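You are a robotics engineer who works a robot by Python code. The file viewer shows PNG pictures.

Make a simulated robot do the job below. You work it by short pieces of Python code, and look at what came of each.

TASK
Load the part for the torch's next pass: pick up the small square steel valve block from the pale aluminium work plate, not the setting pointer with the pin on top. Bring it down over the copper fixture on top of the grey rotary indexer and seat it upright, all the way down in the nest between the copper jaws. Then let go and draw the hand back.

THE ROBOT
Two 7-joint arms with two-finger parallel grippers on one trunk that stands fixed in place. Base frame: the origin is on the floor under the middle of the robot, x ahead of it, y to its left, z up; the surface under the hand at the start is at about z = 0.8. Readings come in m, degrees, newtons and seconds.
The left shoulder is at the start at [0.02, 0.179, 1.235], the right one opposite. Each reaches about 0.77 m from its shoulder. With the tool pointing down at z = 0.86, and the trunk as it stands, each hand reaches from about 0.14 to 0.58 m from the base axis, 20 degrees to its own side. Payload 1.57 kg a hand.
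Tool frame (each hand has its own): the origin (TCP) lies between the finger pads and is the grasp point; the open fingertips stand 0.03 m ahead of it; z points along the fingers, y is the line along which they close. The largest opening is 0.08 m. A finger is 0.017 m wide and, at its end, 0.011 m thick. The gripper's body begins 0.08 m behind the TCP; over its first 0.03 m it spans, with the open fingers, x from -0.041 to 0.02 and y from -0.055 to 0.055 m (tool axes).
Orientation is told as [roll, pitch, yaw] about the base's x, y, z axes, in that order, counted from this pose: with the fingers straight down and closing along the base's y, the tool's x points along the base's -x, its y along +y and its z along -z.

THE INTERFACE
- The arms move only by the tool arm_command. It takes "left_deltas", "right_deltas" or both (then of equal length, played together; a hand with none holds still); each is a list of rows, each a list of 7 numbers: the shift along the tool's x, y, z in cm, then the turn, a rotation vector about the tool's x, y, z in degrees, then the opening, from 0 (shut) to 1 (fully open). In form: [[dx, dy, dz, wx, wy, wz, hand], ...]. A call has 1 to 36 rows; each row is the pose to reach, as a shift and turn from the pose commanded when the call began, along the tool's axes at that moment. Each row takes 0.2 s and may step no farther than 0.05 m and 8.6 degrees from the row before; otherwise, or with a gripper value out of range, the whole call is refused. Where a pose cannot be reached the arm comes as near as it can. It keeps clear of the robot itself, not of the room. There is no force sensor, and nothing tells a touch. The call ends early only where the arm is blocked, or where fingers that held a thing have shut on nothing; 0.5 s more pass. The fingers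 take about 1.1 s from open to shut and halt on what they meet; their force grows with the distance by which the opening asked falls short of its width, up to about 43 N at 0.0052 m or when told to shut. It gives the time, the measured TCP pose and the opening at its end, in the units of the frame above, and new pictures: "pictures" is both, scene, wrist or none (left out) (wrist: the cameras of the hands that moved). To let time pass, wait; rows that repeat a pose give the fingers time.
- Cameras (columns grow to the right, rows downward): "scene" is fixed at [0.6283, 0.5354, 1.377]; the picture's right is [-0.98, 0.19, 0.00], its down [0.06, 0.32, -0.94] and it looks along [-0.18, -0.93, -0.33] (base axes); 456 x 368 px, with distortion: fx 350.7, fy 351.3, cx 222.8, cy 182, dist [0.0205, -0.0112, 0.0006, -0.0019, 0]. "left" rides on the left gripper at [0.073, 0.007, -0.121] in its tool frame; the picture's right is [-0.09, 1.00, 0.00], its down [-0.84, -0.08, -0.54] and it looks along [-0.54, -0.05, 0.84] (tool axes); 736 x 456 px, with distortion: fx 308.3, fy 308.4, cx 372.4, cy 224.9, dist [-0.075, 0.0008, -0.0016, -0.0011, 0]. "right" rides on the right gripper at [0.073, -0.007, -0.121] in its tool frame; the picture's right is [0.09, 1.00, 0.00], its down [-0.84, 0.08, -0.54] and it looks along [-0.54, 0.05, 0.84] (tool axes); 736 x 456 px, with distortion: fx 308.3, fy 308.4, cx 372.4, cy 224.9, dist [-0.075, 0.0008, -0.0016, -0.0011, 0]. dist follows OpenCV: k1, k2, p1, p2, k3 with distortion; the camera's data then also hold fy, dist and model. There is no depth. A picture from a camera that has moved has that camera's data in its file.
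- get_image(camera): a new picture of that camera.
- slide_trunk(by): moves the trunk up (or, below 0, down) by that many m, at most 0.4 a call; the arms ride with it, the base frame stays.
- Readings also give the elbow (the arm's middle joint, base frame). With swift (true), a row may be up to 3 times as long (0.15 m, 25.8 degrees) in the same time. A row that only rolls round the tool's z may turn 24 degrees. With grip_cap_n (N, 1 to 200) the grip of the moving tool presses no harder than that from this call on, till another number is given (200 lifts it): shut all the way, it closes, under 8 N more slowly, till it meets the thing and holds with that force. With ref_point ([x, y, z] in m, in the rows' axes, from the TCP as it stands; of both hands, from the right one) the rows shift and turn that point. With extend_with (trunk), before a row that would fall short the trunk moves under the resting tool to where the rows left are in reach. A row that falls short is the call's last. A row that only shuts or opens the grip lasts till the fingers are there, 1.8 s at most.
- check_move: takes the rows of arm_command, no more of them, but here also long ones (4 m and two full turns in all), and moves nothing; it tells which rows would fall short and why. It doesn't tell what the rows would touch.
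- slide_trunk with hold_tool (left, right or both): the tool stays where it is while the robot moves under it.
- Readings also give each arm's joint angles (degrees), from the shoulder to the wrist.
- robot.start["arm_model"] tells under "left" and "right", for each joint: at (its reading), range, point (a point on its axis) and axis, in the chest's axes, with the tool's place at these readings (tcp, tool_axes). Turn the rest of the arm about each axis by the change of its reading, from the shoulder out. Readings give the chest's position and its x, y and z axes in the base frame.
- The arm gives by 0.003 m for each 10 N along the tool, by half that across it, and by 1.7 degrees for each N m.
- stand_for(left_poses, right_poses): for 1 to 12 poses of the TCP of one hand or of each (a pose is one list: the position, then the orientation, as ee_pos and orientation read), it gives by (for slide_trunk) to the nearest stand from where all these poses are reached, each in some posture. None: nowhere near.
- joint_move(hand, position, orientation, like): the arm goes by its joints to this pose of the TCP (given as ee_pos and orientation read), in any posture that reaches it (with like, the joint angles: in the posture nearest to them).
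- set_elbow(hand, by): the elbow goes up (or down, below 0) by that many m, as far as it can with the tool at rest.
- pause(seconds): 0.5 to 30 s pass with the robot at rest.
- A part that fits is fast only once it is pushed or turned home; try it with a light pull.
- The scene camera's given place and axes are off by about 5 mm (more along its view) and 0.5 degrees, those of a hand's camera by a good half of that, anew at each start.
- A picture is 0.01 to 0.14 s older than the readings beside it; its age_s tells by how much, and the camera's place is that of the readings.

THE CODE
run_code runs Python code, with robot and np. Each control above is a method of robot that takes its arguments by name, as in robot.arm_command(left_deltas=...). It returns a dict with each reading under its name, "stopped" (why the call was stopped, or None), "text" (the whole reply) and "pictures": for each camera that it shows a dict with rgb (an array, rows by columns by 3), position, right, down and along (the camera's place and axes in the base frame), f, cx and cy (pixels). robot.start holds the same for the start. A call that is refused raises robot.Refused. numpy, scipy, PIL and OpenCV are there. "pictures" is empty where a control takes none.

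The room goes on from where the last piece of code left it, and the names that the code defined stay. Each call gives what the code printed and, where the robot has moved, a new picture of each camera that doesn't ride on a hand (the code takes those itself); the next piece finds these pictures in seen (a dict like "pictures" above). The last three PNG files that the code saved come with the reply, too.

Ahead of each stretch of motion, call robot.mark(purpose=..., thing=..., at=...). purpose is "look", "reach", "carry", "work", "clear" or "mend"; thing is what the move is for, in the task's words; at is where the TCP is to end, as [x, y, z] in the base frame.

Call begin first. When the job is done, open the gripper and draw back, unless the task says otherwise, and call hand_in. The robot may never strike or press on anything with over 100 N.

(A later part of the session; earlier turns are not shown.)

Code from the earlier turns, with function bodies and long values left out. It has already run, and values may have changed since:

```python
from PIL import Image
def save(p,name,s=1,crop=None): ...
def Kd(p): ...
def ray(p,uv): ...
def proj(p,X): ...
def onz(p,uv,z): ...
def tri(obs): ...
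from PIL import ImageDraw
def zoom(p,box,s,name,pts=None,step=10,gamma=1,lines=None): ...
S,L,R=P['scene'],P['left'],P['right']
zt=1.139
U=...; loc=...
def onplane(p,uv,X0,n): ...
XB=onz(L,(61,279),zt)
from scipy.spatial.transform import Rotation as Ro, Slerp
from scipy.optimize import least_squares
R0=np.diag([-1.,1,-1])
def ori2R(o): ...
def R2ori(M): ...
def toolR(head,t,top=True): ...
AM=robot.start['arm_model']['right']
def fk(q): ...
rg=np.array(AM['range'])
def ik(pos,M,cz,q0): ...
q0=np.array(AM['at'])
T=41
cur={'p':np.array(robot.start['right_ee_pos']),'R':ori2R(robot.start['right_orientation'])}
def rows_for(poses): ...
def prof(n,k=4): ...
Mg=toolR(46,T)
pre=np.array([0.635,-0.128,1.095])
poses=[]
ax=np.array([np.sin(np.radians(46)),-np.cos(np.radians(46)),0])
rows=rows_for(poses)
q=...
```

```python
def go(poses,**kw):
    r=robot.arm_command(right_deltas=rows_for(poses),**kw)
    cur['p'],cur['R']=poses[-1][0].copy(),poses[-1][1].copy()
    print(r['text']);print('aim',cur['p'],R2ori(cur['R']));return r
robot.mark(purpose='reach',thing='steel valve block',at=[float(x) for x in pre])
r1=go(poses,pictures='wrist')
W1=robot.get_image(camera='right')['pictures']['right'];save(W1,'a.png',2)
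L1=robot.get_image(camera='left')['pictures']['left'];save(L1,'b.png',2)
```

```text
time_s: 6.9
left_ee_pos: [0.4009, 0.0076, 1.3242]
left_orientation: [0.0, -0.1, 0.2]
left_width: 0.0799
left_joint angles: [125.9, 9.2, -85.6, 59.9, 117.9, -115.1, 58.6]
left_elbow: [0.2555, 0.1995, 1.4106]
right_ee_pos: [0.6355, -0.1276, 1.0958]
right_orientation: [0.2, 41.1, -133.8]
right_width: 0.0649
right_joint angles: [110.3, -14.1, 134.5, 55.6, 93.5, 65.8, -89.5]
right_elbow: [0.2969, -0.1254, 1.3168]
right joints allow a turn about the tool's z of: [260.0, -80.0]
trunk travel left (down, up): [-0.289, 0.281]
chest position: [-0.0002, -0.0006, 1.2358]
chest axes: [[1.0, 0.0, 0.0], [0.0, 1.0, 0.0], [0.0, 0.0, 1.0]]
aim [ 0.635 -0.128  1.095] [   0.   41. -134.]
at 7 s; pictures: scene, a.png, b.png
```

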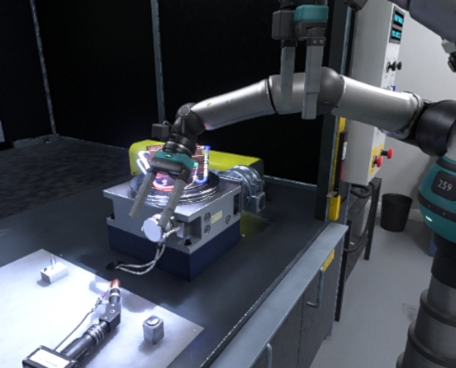

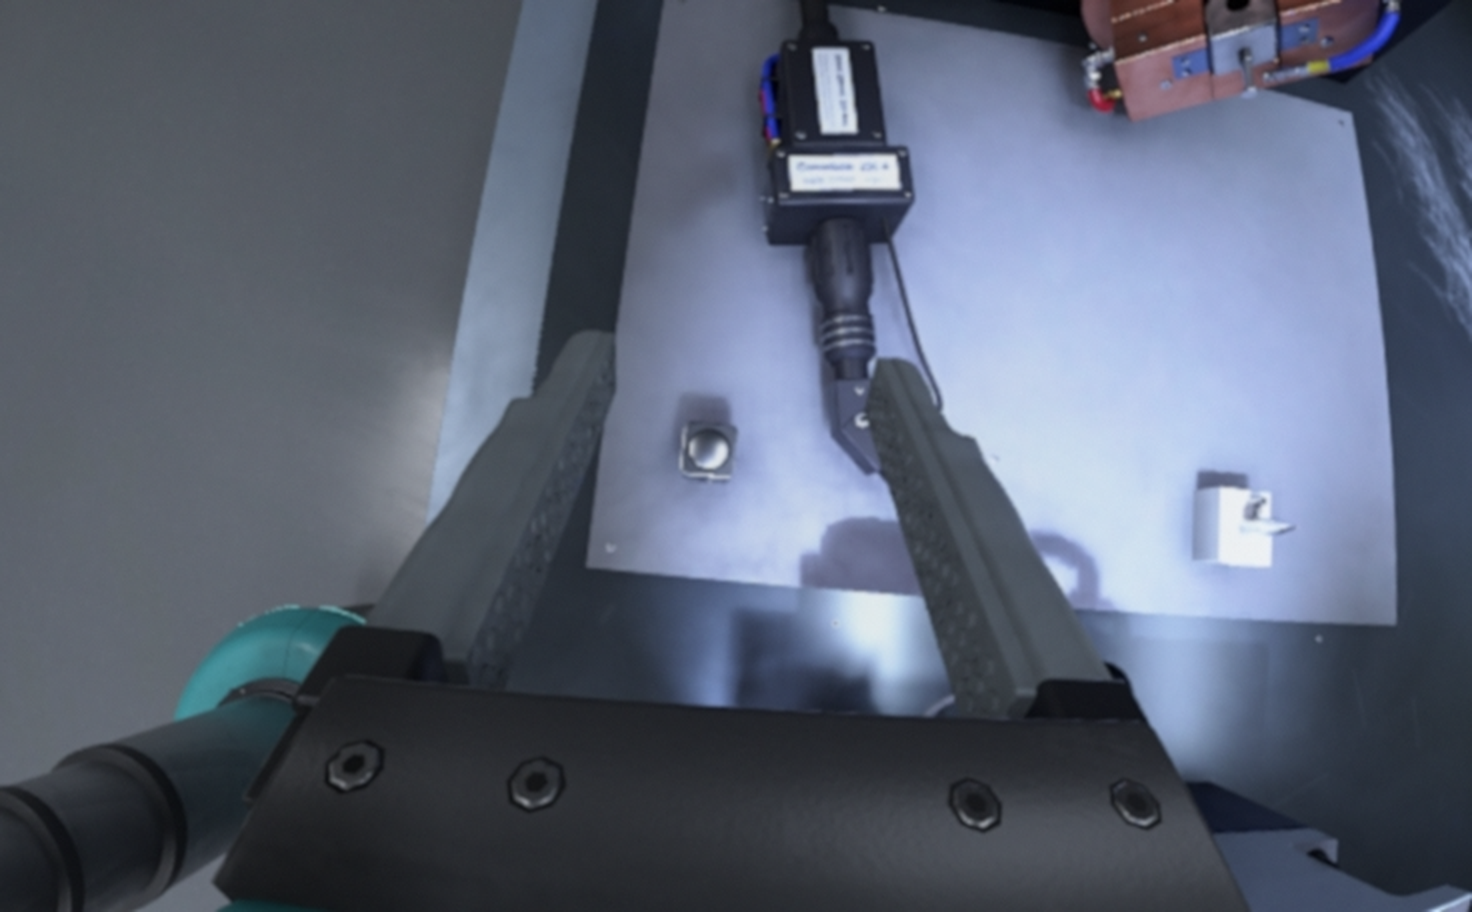

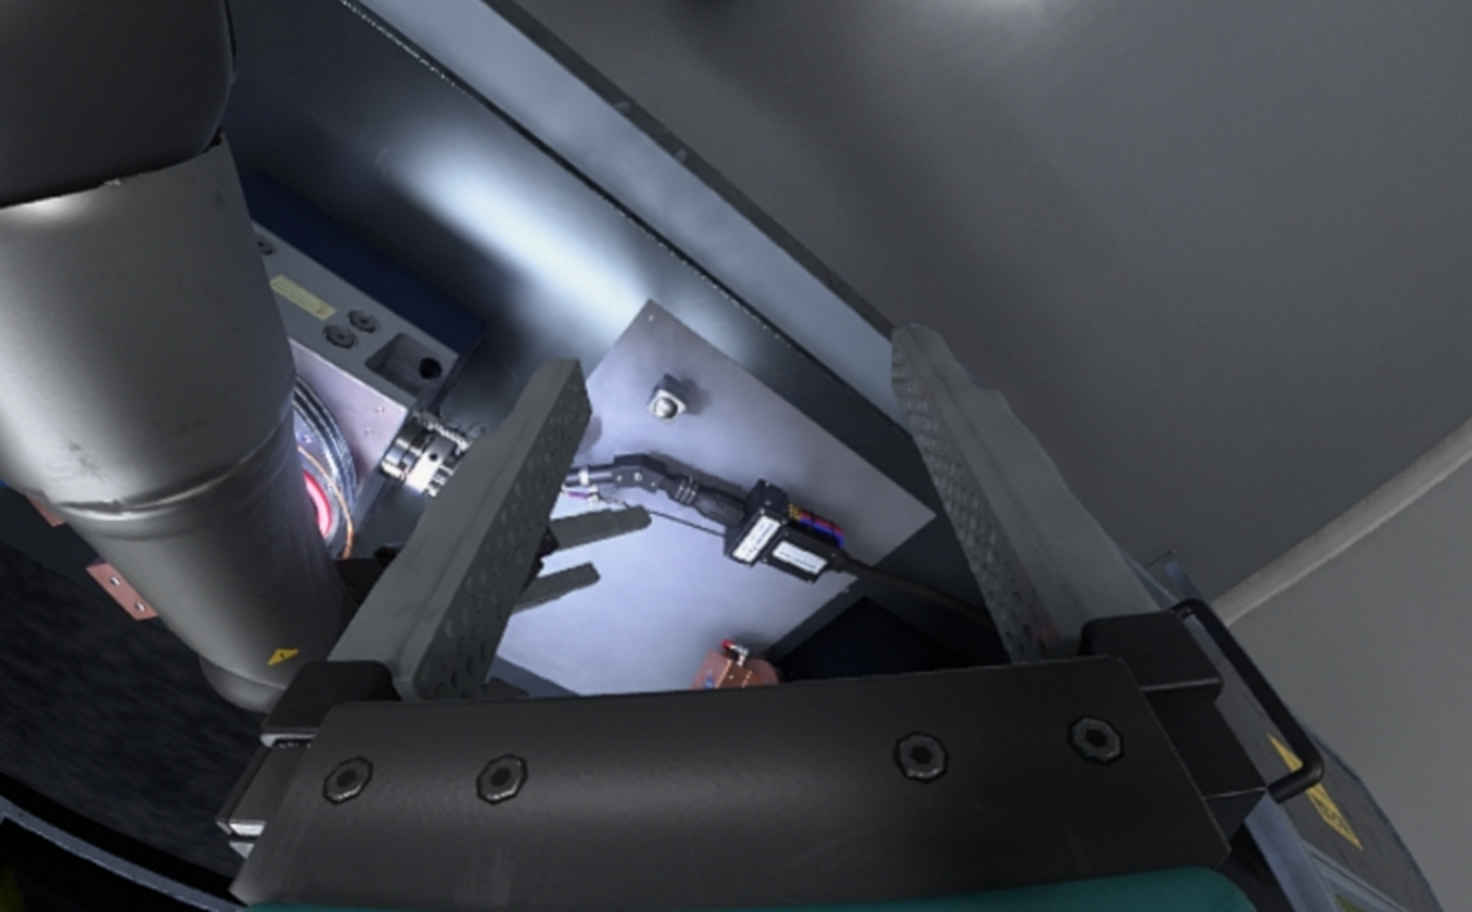

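```python
print('wire',tri([(L,(158,296)),(R,(411,293))]),tri([(L,(176,262)),(R,(416,235))]))
print('plate corner',tri([(S,(203.5,328.5)),(L,(325,149.5)),(W1,(293,283.5))]))
print('block',tri([(S,(152.7,320.3)),(L,(332.4,203.3)),(W1,(354,225))]))
print('bolt',tri([(S,(112.5,311)),(L,(319.5,238.5)),(W1,(431,210))]))
zoom(W1,(330,200,380,250),18,'a.png',step=5)
zoom(seen['scene'],(100,70,260,290),5,'b.png',step=20)
```

```text
wire (array([ 0.6383, -0.3491,  1.1199]), [0.0001, 0.0001]) (array([ 0.5957, -0.34  ,  1.0497]), [0.0252, 0.0252])
plate corner (array([ 0.541 , -0.1061,  0.8001]), [0.0053, 0.0024, 0.0045])
block (array([ 0.6519, -0.1021,  0.8432]), [0.0048, 0.0035, 0.0039])
bolt (array([ 0.7418, -0.1493,  0.8439]), [0.0026, 0.0015, 0.0026])
at 7 s; pictures: a.png, b.png
```

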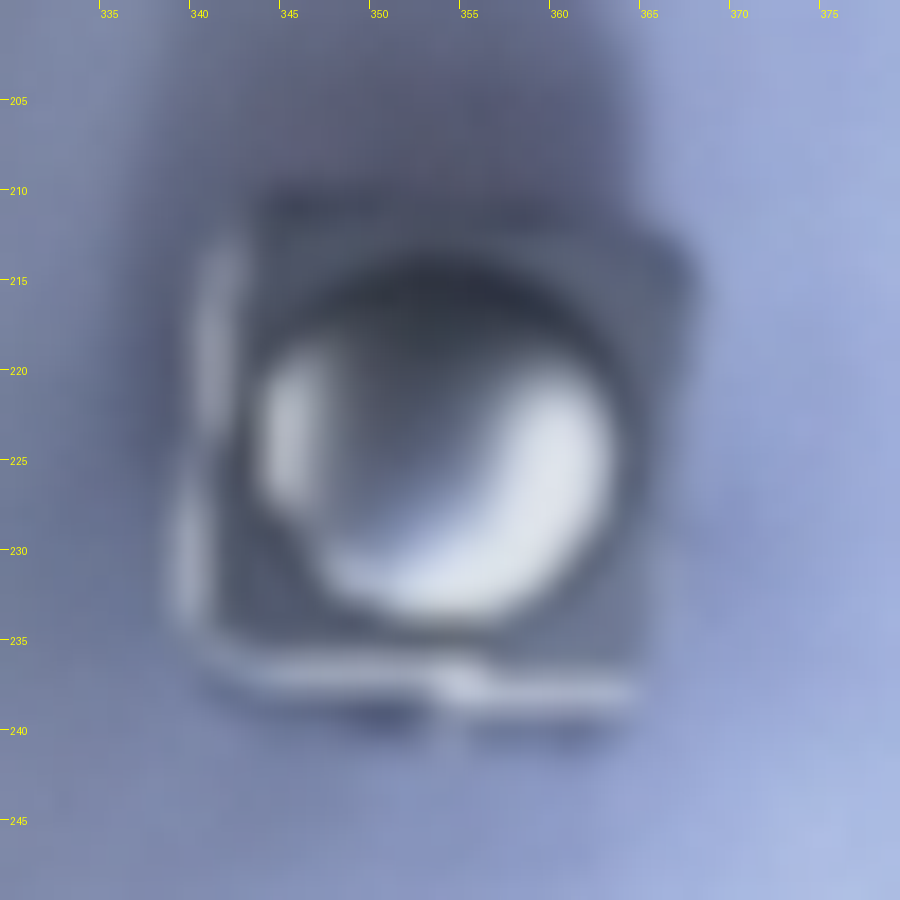

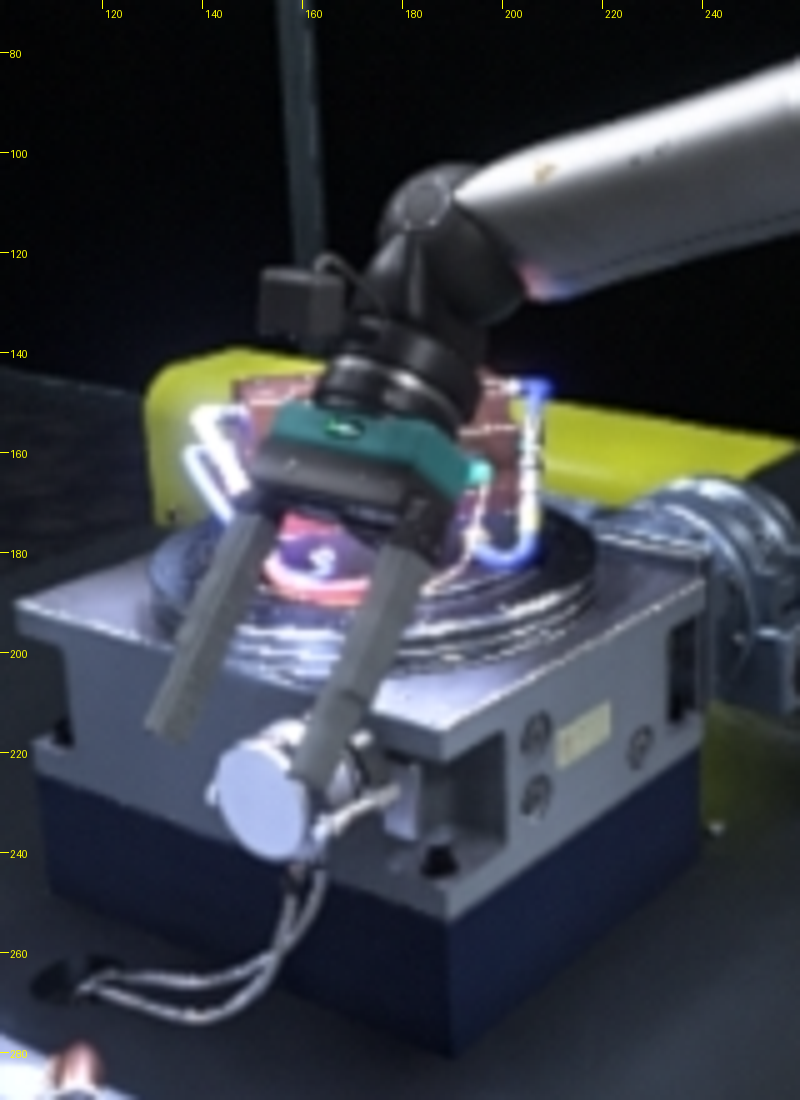

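```python
robot.mark(purpose='reach',thing='steel valve block',at=[0.635,-0.128,0.905])
r2=robot.slide_trunk(by=-0.19);print(r2['text'])
cur['p']=cur['p']+[0,0,-0.19]
W2=robot.get_image(camera='right')['pictures']['right'];save(W2,'a.png',2)
L2=robot.get_image(camera='left')['pictures']['left'];save(L2,'b.png',2)
c=proj(W2,np.array([0.652,-0.102,0.84]))[0].astype(int);zoom(W2,(c[0]-50,c[1]-50,c[0]+50,c[1]+50),10,'c.png',step=5,gamma=.7)
```

```text
time_s: 9.8
left_ee_pos: [0.4014, 0.0084, 1.1356]
left_orientation: [0.0, -0.1, 0.1]
left_width: 0.0799
left_joint angles: [126.0, 8.9, -85.6, 59.5, 117.8, -115.3, 58.4]
left_elbow: [0.2587, 0.1956, 1.2165]
right_ee_pos: [0.6358, -0.1272, 0.9051]
right_orientation: [0.2, 41.1, -133.9]
right_width: 0.0649
right_joint angles: [110.5, -14.2, 134.4, 55.6, 93.4, 65.9, -89.3]
right_elbow: [0.2955, -0.1288, 1.1264]
trunk travel left (down, up): [-0.099, 0.471]
chest position: [0.0003, 0.0007, 1.0456]
chest axes: [[1.0, 0.0, 0.0], [0.0, 1.0, 0.0], [0.0, 0.0, 1.0]]
at 10 s; pictures: scene, a.png, b.png, c.png
```

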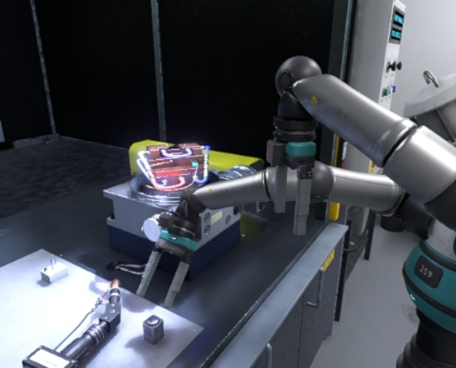

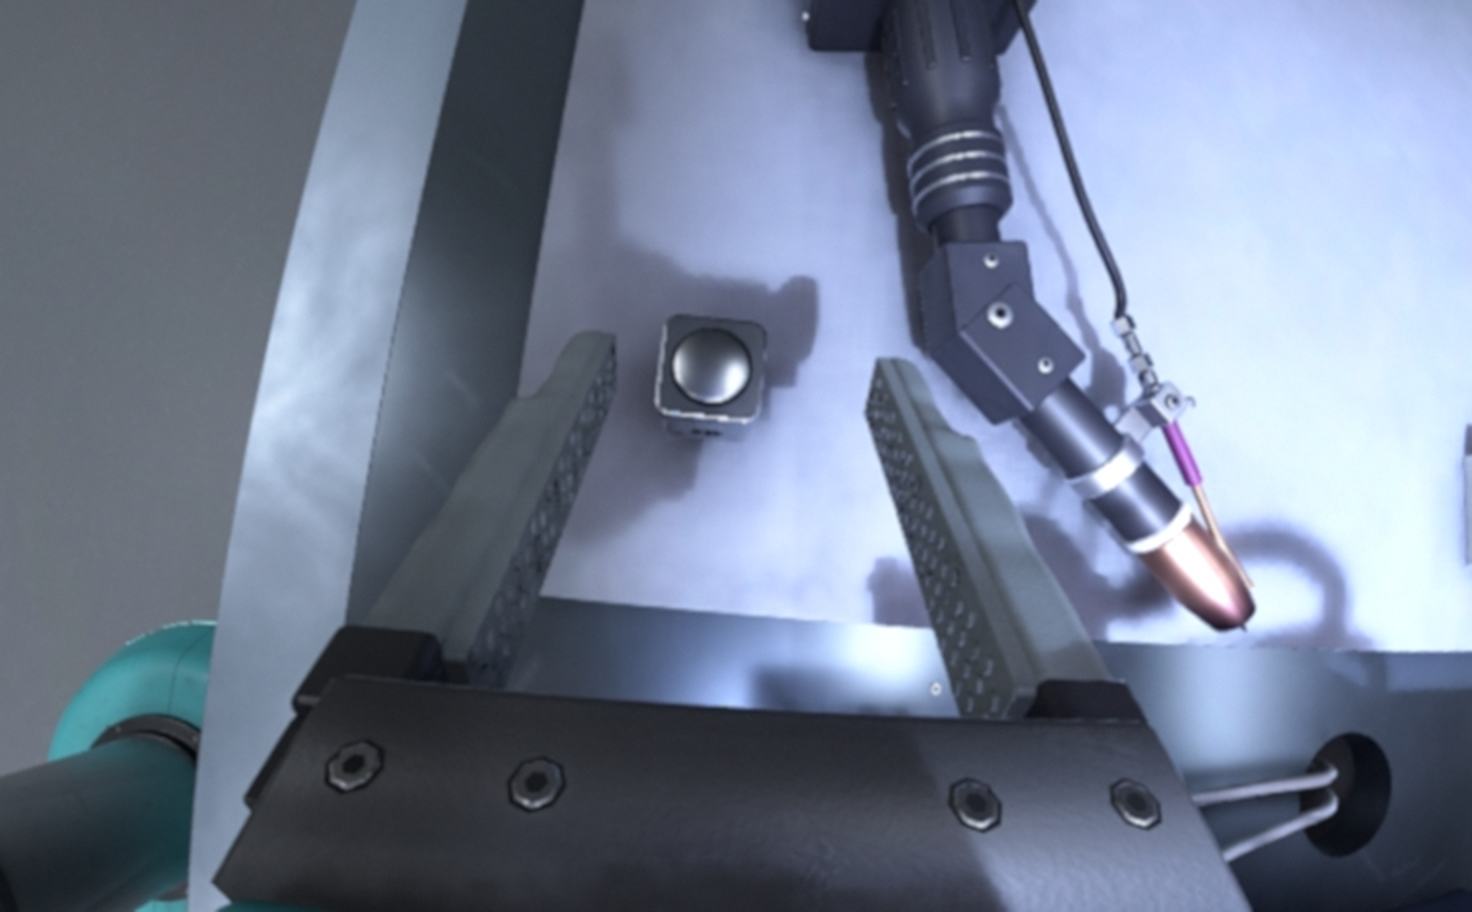

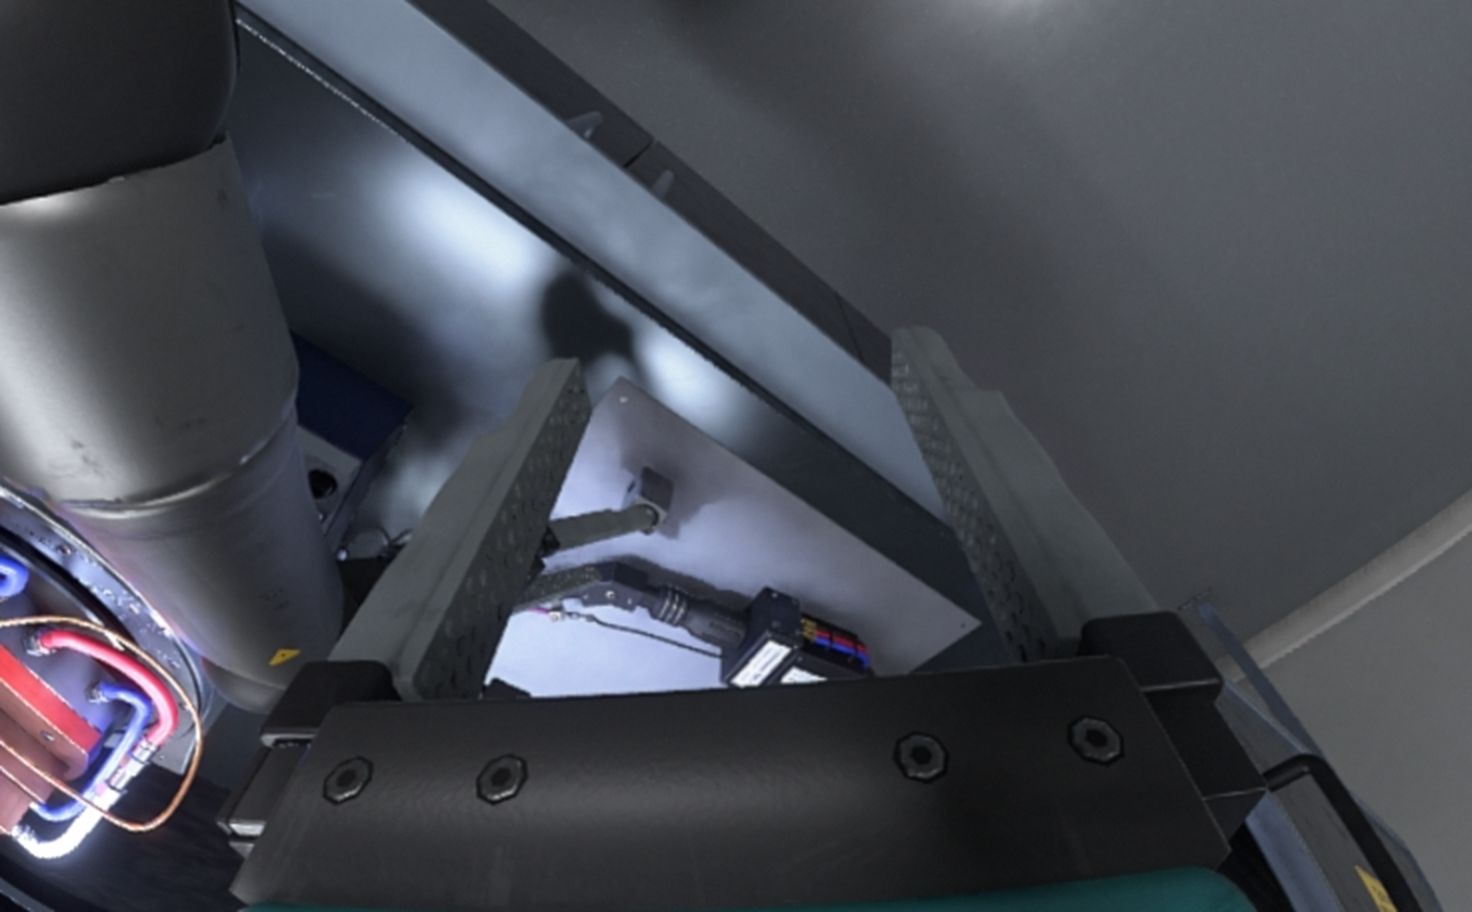

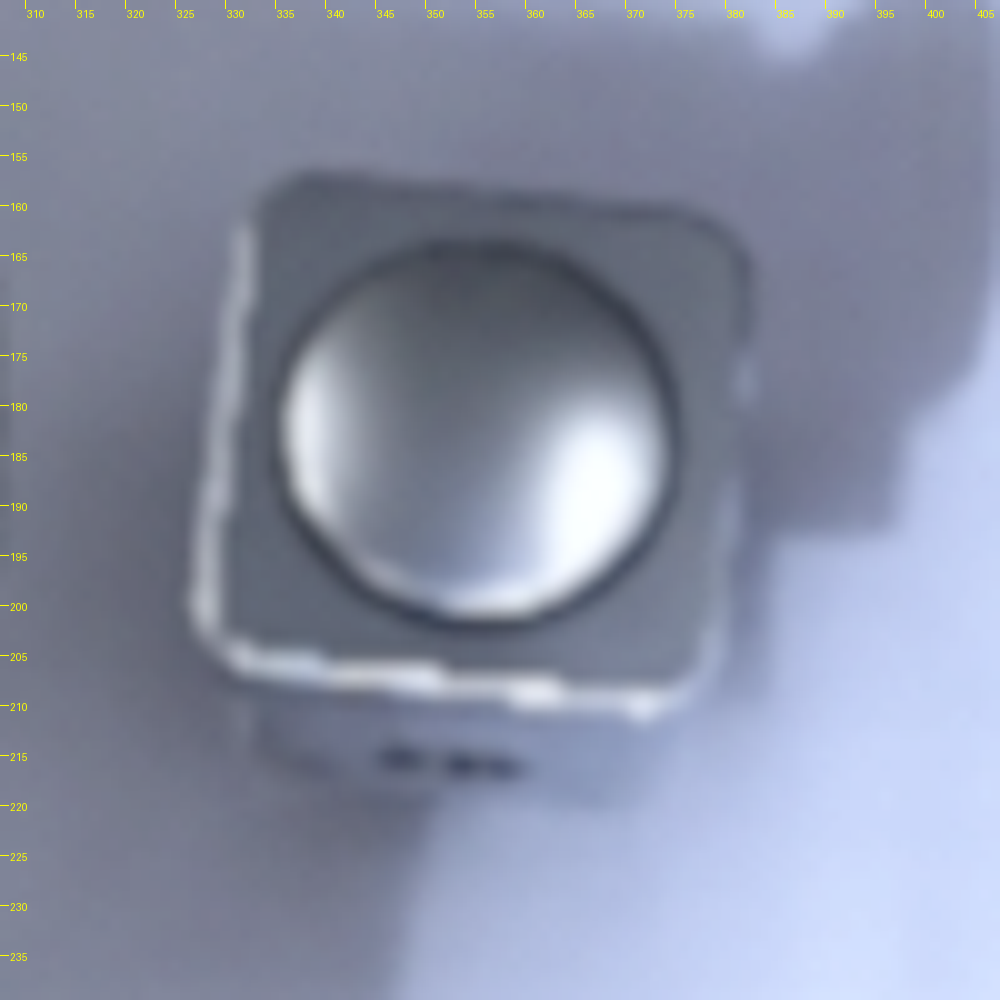

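```python
def sheet(items,name,h=10,s=10,cols=6):
    n=len(items);W=(2*h)*s;im=Image.new('RGB',(cols*W,((n+cols-1)//cols)*W))
    for i,(lab,p,uv) in enumerate(items):
        u,v=int(round(uv[0])),int(round(uv[1]))
        a=np.array(Image.fromarray(p['rgb']).crop((u-h,v-h,u+h,v+h))).astype(float);a=(a-a.min())/(a.max()-a.min()+1)*255
        t=Image.fromarray(a.astype(np.uint8)).resize((W,W),Image.BICUBIC);d=ImageDraw.Draw(t)
        x,y=(uv[0]-u+h+.5)*s,(uv[1]-v+h+.5)*s;d.line([x-6,y,x+6,y],fill=(0,255,0));d.line([x,y-6,x,y+6],fill=(0,255,0));d.text((2,2),f'{lab} {uv}',fill=(255,255,0));d.rectangle([0,0,W,W],outline=(0,0,0))
        im.paste(t,((i%cols)*W,(i//cols)*W))
    im.save(name)
IM={'S':S,'L':L,'R':R,'W1':W1,'W2':W2,'L2':L2}
OB={'bolt':{'S':(112.5,311),'L':(319.5,238.5),'W1':(431,210),'W2':(499.8,157.3),'L2':(304.8,296.8)},
'scr1':{'W1':(429.3,195.3),'W2':(495.3,130.3),'L2':(315.3,300.3)},
'tscr':{'W1':(417.3,311.3),'W2':(467.8,343.8)},
'pscr':{'S':(194.3,329.7),'L':(325.8,158.8),'W1':(304.8,273.8),'L2':(311.3,199.8)},
'pc1':{'S':(203.5,328.5),'L':(325,149.5),'W1':(293,283.5),'L2':(309.8,187.5)},
'pc2':{'S':(41.5,248),'W1':(698,312.3)},
'pc3':{'L':(467.3,258.3),'L2':(490.3,311.8),'R':(567.3,284.3)},
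'pin':{'S':(51.8,254),'W1':(647,263.3)},
'tip':{'S':(115.5,276.5),'W2':(622.5,315)},
's1':{'L':(11.5,236.8),'R':(314,224),'S':(194,143.3)},'s2':{'L':(25,252),'R':(317,240.5),'S':(184.5,144.3)},'s3':{'L':(57,290),'R':(324,279.5),'S':(161,145)},'s4':{'L':(69.3,302.8),'R':(326.6,292),'S':(151.5,146)},
'green':{'L':(72,220.5),'R':(363.5,216),'S':(194.3,163.7)}}
OB['pc1']['R']=(503.8,177.8)
sheet([(k+' '+c,IM[c],uv) for k,o in OB.items() for c,uv in o.items()],'a.png',cols=8,s=9)
zoom(W2,(270,150,330,220),12,'b.png',step=5,gamma=.7);zoom(W2,(420,165,480,235),12,'c.png',step=5,gamma=.7)
def toolpose(r): return np.array(r['right_ee_pos']),ori2R(r['right_orientation'])
p2,M2=toolpose(r2)
for y in (-.03245,.03245):
    print([proj(W2,p2+M2@np.array([x,y,0.03]))[0] for x in (.0085,-.0085)])
```

```text
[array([309.7927, 169.5769]), array([310.2289, 197.922 ])]
[array([430.5904, 180.019 ]), array([424.8796, 207.3193])]
at 10 s; pictures: a.png, b.png, c.png
```

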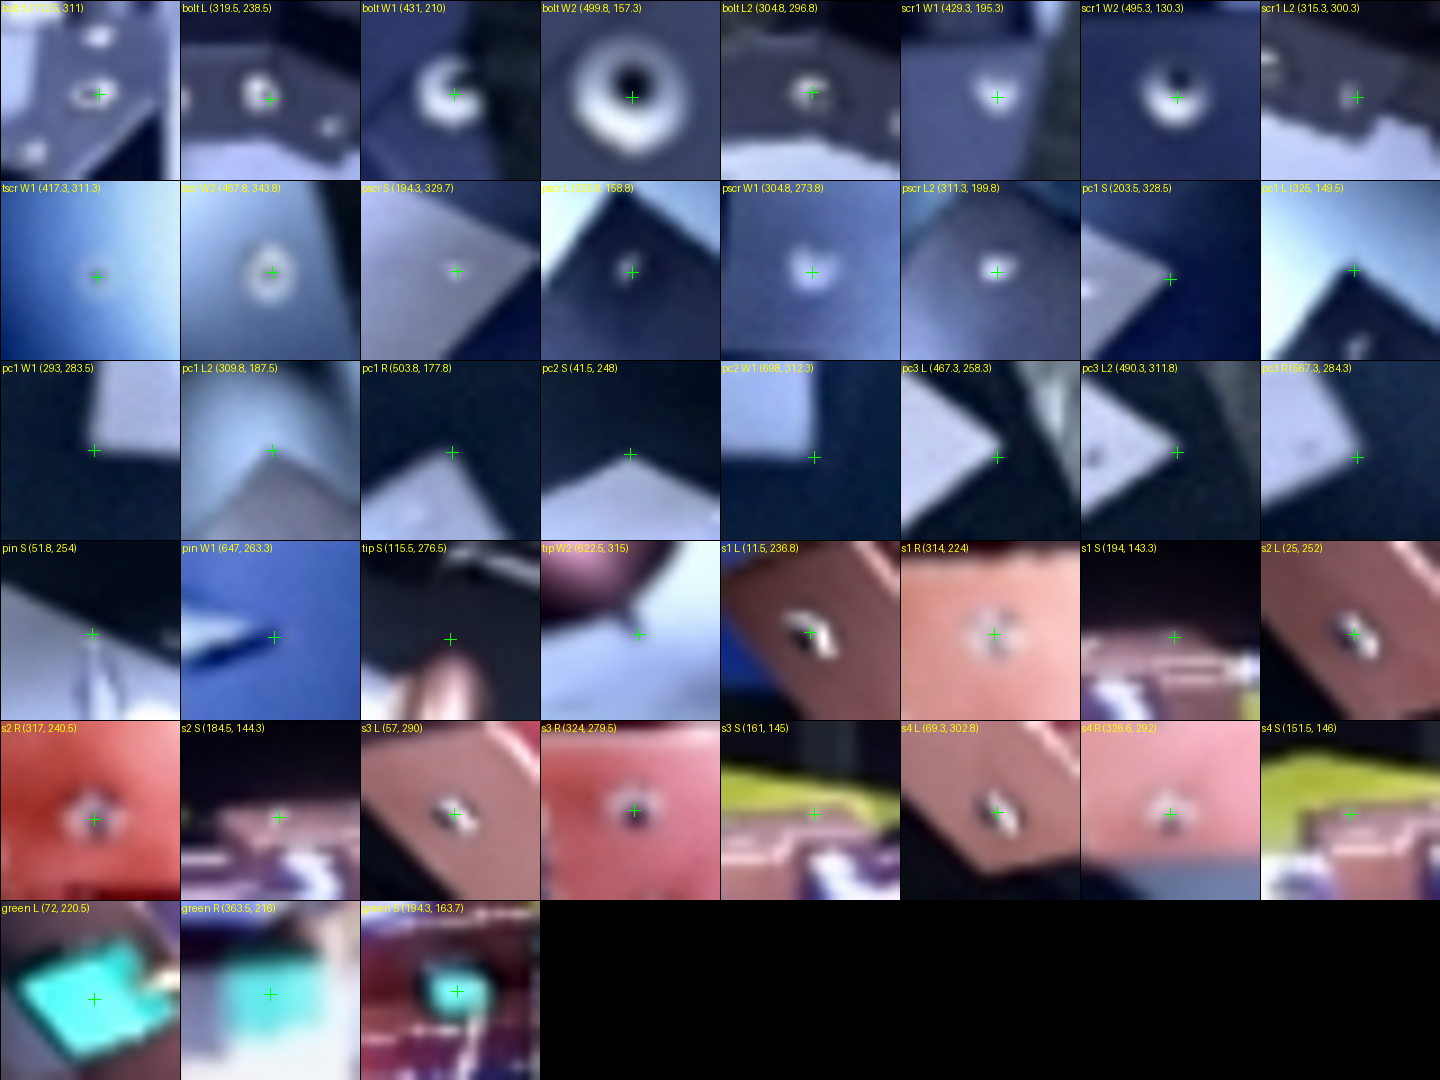

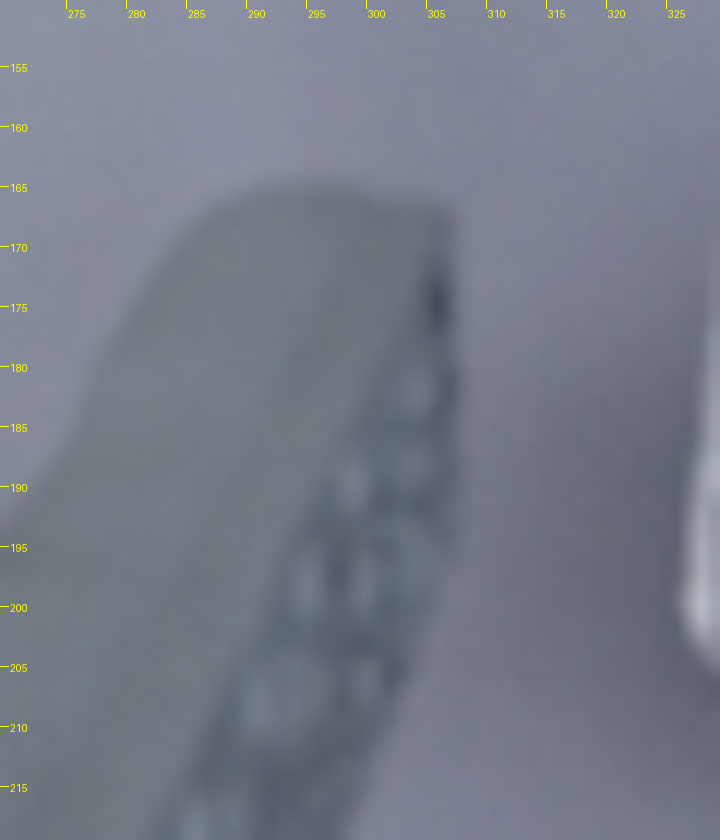

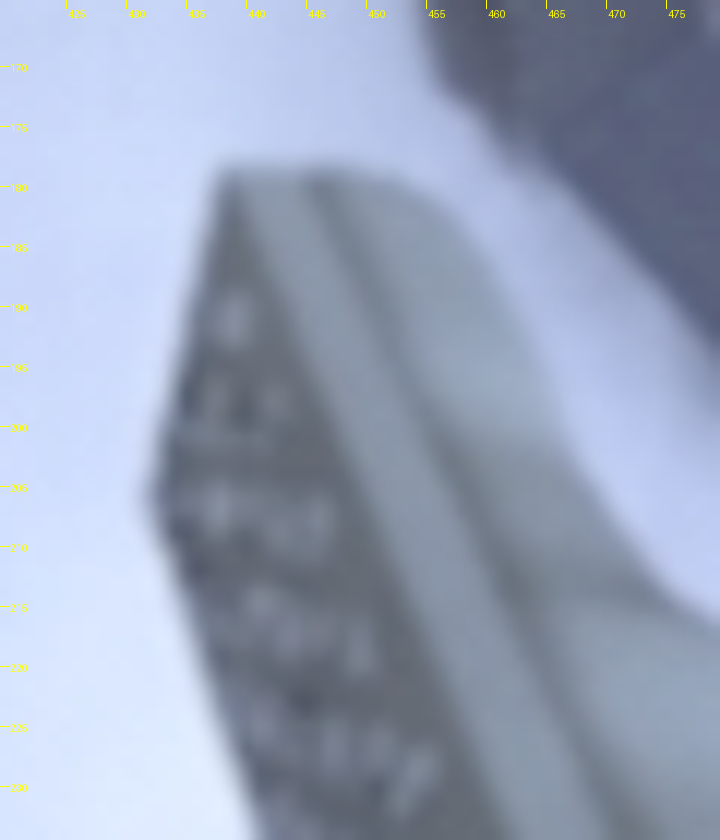

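```python
OB['bolt']={'S':(112,311),'L':(318.5,238),'W1':(430.8,209.8),'W2':(499.6,156.5),'L2':(304.8,296.8)}
OB['scr1']={'S':(112.3,304.5),'L':(326,241.5),'W1':(429.2,194.6),'W2':(495.1,129.7),'L2':(315,300.3)}
OB['scr2']={'S':(105,317.3)} ; del OB['scr2']
OB['scr1']['S']=(105,317.3)
OB['tscr']={'W1':(417.7,311.6),'W2':(467.4,343.8)}
OB['pc3']={'L':(467.8,257),'L2':(490.3,311.8),'R':(567.8,284.3)}
del OB['tip']
OB['blk']={'W2':(354.9,183.2),'W1':(353.6,224.6),'S':(152.7,321.2),'L':(332.4,203.3)}
GR={'S':0,'L':1,'L2':1}
def corr(p,c):
    B=np.stack([p['right'],p['down'],p['along']],1);u,_,vt=np.linalg.svd(B);B=u@vt
    B2=B@Ro.from_rotvec(c[3:]).as_matrix();q=dict(p);q['position']=p['position']+B@c[:3];q['right'],q['down'],q['along']=B2.T;return q
def BA(show=True):
    keys=list(OB);X0=np.array([tri([(IM[c],uv) for c,uv in OB[k].items()])[0] for k in keys])
    names=list(IM);n=len(names)
    def cams(x): return {c:corr(IM[c],x[6*GR.get(c,2):6*GR.get(c,2)+6]+x[18+6*i:24+6*i]) for i,c in enumerate(names)}
    def res(x):
        C=cams(x);X=dict(zip(keys,x[18+6*n:].reshape(-1,3)));r=[]
        for k in keys:
            for c,uv in OB[k].items(): r+=list((proj(C[c],X[k])[0]-uv)/.5)
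        r+=list((proj(C['W2'],p2+M2@[0,0,.03])[0]-[371.1,186.5])/[1.,2.5])
        r+=list(x[:6]/[.005,.005,.01,.008,.008,.008])+list(x[6:18]/([.003]*3+[.005]*3+[.003]*3+[.005]*3))+list(x[18:18+6*n]/(([.0004]*3+[.001]*3)*n))
        r+=[(X[a][2]-X[b][2])/.0005 for a,b in [('s1','s2'),('s2','s3'),('s3','s4'),('pc1','pc2'),('pc1','pc3')]]
        return np.array(r)
    s=least_squares(res,np.r_[np.zeros(18+6*n),X0.ravel()],loss='soft_l1',x_scale=.001)
    X=dict(zip(keys,s.x[18+6*n:].reshape(-1,3)));C=cams(s.x)
    if show:
        print(s.x[:18].reshape(3,6),np.sqrt(np.mean(s.fun**2)))
        for k in keys: print(k,X[k],{c:tuple((proj(C[c],X[k])[0]-uv).round(1).tolist()) for c,uv in OB[k].items()})
    return C,X
C,X=BA()
zb=X['blk'][2]
E=[onz(C['W2'],uv,zb) for uv in [(339,156.5),(375,160),(382.8,167),(379.8,204),(372,211),(333,207),(326.5,200),(330.3,163)]]
for i in range(4):
    d=E[2*i+1]-E[2*i];print(np.degrees(np.arctan2(d[1],d[0]))%90)
print('size',np.linalg.norm(E[0]+E[1]-E[4]-E[5])/2,np.linalg.norm(E[2]+E[3]-E[6]-E[7])/2,np.mean(E,0))
for uv in [(163.5,336),(153.7,344.7),(143.7,339.5)]: print(onz(C['S'],uv,X['pc1'][2]))
```

```text
[[-0.0005 -0.0027  0.0083  0.0001  0.0082 -0.0008]
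 [ 0.001   0.0027  0.0005  0.0002  0.003   0.0039]
 [-0.0013  0.0018  0.0041  0.0042  0.0011 -0.0017]] 0.5741576335411288
bolt [ 0.7358 -0.1462  0.8539] {'S': (-0.3, -0.2), 'L': (0.2, 0.1), 'W1': (-0.0, -0.1), 'W2': (-0.1, 0.1), 'L2': (-0.2, 0.0)}
scr1 [ 0.7481 -0.1303  0.8521] {'S': (0.1, -0.0), 'L': (0.4, -0.1), 'W1': (0.2, -0.1), 'W2': (-0.0, -0.0), 'L2': (-0.5, -0.1)}
tscr [ 0.645  -0.2426  0.8012] {'W1': (0.1, -0.1), 'W2': (-0.0, 0.1)}
pscr [ 0.5602 -0.1046  0.8085] {'S': (-0.0, -0.4), 'L': (-0.0, -0.2), 'W1': (0.2, 0.0), 'L2': (0.4, -0.1)}
pc1 [ 0.5394 -0.1039  0.8072] {'S': (0.1, 0.2), 'L': (-0.5, -0.3), 'W1': (-0.4, -0.2), 'L2': (-0.0, 0.5), 'R': (-0.5, 0.2)}
pc2 [ 0.9897 -0.5567  0.8072] {'S': (-0.1, 0.1), 'W1': (-0.0, 0.1)}
pc3 [0.8686 0.2261 0.8072] {'L': (0.1, 0.4), 'L2': (-0.2, -0.1), 'R': (0.2, -0.2)}
pin [ 0.9082 -0.3829  0.8769] {'S': (0.3, 0.3), 'W1': (0.2, -0.1)}
s1 [ 0.5028 -0.5105  1.1357] {'L': (-0.3, -0.1), 'R': (0.1, 0.2), 'S': (-0.1, 0.1)}
s2 [ 0.5304 -0.5063  1.1358] {'L': (-0.3, 0.3), 'R': (0.2, 0.1), 'S': (0.4, -0.2)}
s3 [ 0.6022 -0.496   1.138 ] {'L': (0.3, -0.1), 'R': (-0.2, -0.3), 'S': (-0.3, 0.1)}
s4 [ 0.6293 -0.4916  1.1382] {'L': (0.3, -0.3), 'R': (-0.2, -0.1), 'S': (-0.2, -0.2)}
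green [ 0.5099 -0.4425  1.0914] {'L': (0.0, 0.1), 'R': (-0.1, 0.1), 'S': (0.5, 0.1)}
blk [ 0.6491 -0.0994  0.8506] {'W2': (-0.3, 0.1), 'W1': (0.4, 0.0), 'S': (-0.3, -0.0), 'L': (0.2, 0.3)}
45.562006880659574
45.29467296966229
44.834094301721876
45.74993413560488
size 0.03374239020901632 0.03394146879731074 [ 0.6493 -0.0994  0.8506]
[ 0.6281 -0.0998  0.8072]
[ 0.6493 -0.0792  0.8072]
[ 0.6701 -0.0983  0.8072]
at 10 s; pictures: none, as the robot has not moved
```

```python
def line(p1,M1,g0,g1,n,k=3):
    sl=Slerp([0,1],Ro.from_matrix([cur['R'],M1]))
    return [(cur['p']+(p1-cur['p'])*s,sl(min(s,1)).as_matrix(),g0+(g1-g0)*min(s,1)) for s in prof(n,k)]
cur['p'],cur['R']=toolpose(r2)
HG=45.3;Mg=toolR(HG,T);fg=np.array([np.cos(np.radians(HG)),np.sin(np.radians(HG)),0])
pg=np.array([0.6493,-0.0994,0.831])+0.006*fg-0.03*Mg[:,2]
ps=line(pg,Mg,.8,.7,6)
print(robot.check_move(right_deltas=rows_for(ps))['text'])
robot.mark(purpose='reach',thing='steel valve block',at=[float(x) for x in pg])
r3=go(ps)
W3=robot.get_image(camera='right')['pictures']['right'];save(W3,'a.png',2)
L3=robot.get_image(camera='left')['pictures']['left'];zoom(L3,(270,205,370,305),9,'b.png',gamma=.7)
zoom(W3,(305,125,445,255),8,'c.png',step=5,gamma=.7)
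```

```text
every row is in reach
time_s: 11.6
left_ee_pos: [0.4016, 0.0085, 1.1351]
left_orientation: [0.0, -0.1, 0.1]
left_width: 0.0799
left_joint angles: [125.9, 9.0, -85.6, 59.5, 117.8, -115.2, 58.5]
left_elbow: [0.2587, 0.1956, 1.2165]
right_ee_pos: [0.6389, -0.1103, 0.8549]
right_orientation: [0.0, 41.2, -134.4]
right_width: 0.0551
right_joint angles: [104.8, -15.4, 136.0, 54.4, 96.7, 60.5, -91.3]
right_elbow: [0.3022, -0.1235, 1.0982]
right joints allow a turn about the tool's z of: [260.0, -80.0]
trunk travel left (down, up): [-0.099, 0.471]
chest position: [0.0003, 0.0007, 1.0455]
chest axes: [[1.0, 0.0, 0.0], [0.0, 1.0, 0.0], [0.0, 0.0, 1.0]]
aim [ 0.6397 -0.1091  0.8536] [  -0.    41.  -134.7]
at 12 s; pictures: scene, a.png, b.png, c.png
```

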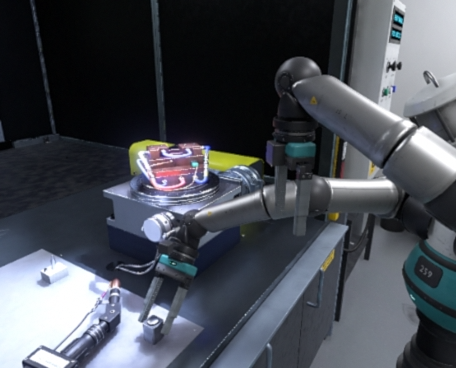

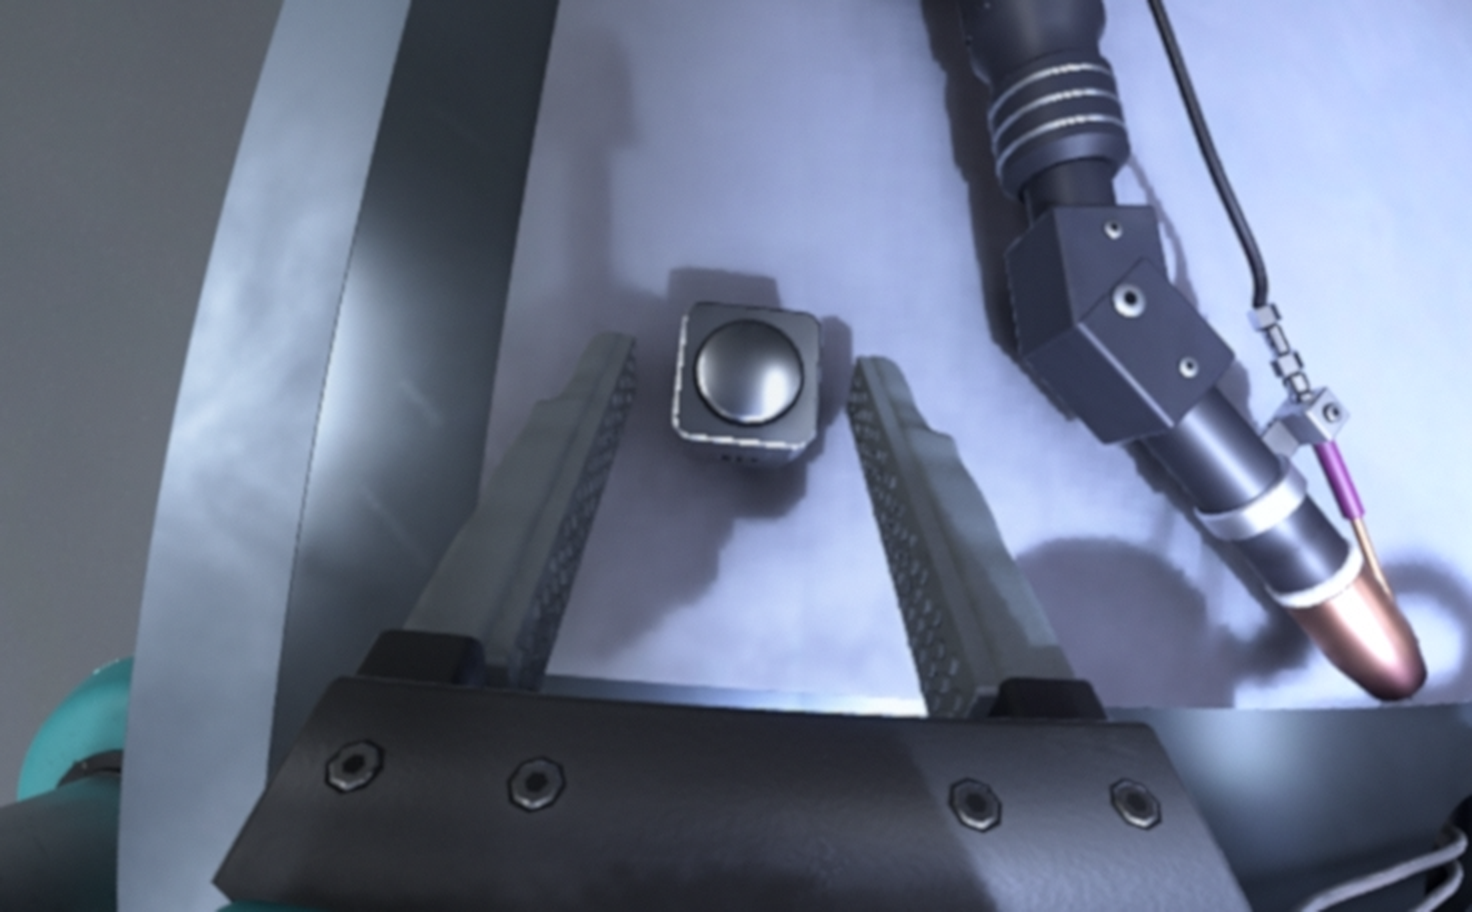

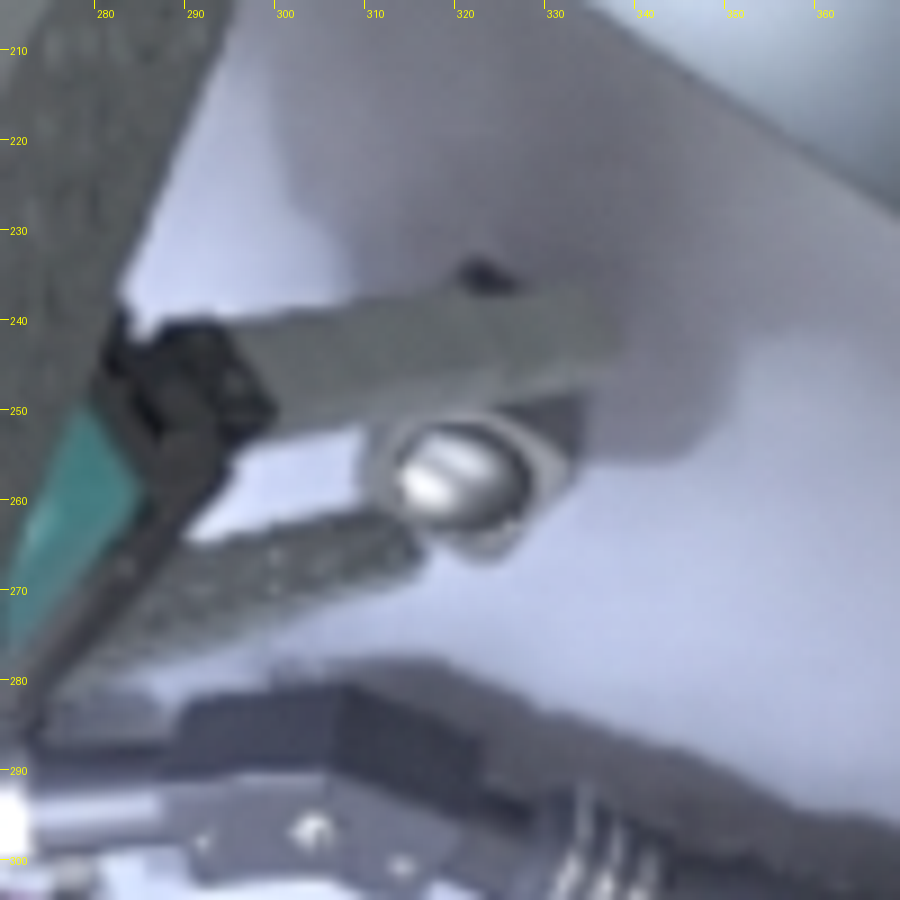

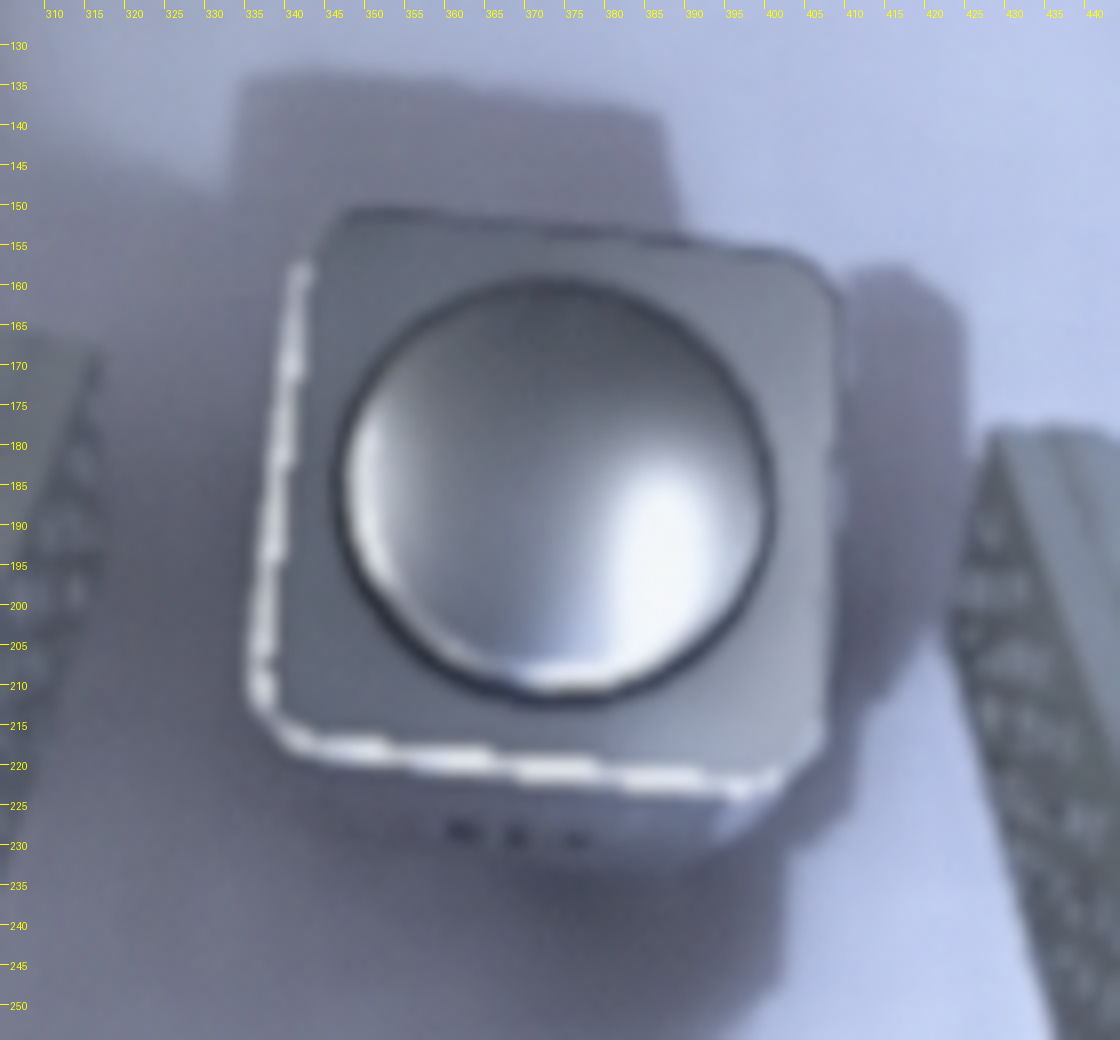

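```python
r4=go([(cur['p'],cur['R'],0.0)])
W4=robot.get_image(camera='right')['pictures']['right']
zoom(W4,(305,125,445,255),8,'c.png',step=5,gamma=.7)
S4=robot.get_image(camera='scene')['pictures']['scene'];zoom(S4,(120,280,190,355),12,'b.png',step=5)
```

```text
time_s: 12.4
left_ee_pos: [0.4002, 0.0084, 1.1351]
left_orientation: [0.0, -0.1, 0.1]
left_width: 0.0799
left_joint angles: [125.9, 9.0, -85.6, 59.6, 117.8, -115.2, 58.5]
left_elbow: [0.2587, 0.1956, 1.2165]
right_ee_pos: [0.6389, -0.1105, 0.8549]
right_orientation: [0.1, 41.2, -134.4]
right_width: 0.0338
right_joint angles: [104.8, -15.4, 136.0, 54.5, 96.7, 60.5, -91.4]
right_elbow: [0.3022, -0.1235, 1.0982]
right joints allow a turn about the tool's z of: [260.0, -80.0]
trunk travel left (down, up): [-0.099, 0.471]
chest position: [0.0003, 0.0007, 1.0455]
chest axes: [[1.0, 0.0, 0.0], [0.0, 1.0, 0.0], [0.0, 0.0, 1.0]]
aim [ 0.6397 -0.1091  0.8536] [  -0.    41.  -134.7]
at 12 s; pictures: scene, c.png, b.png
```

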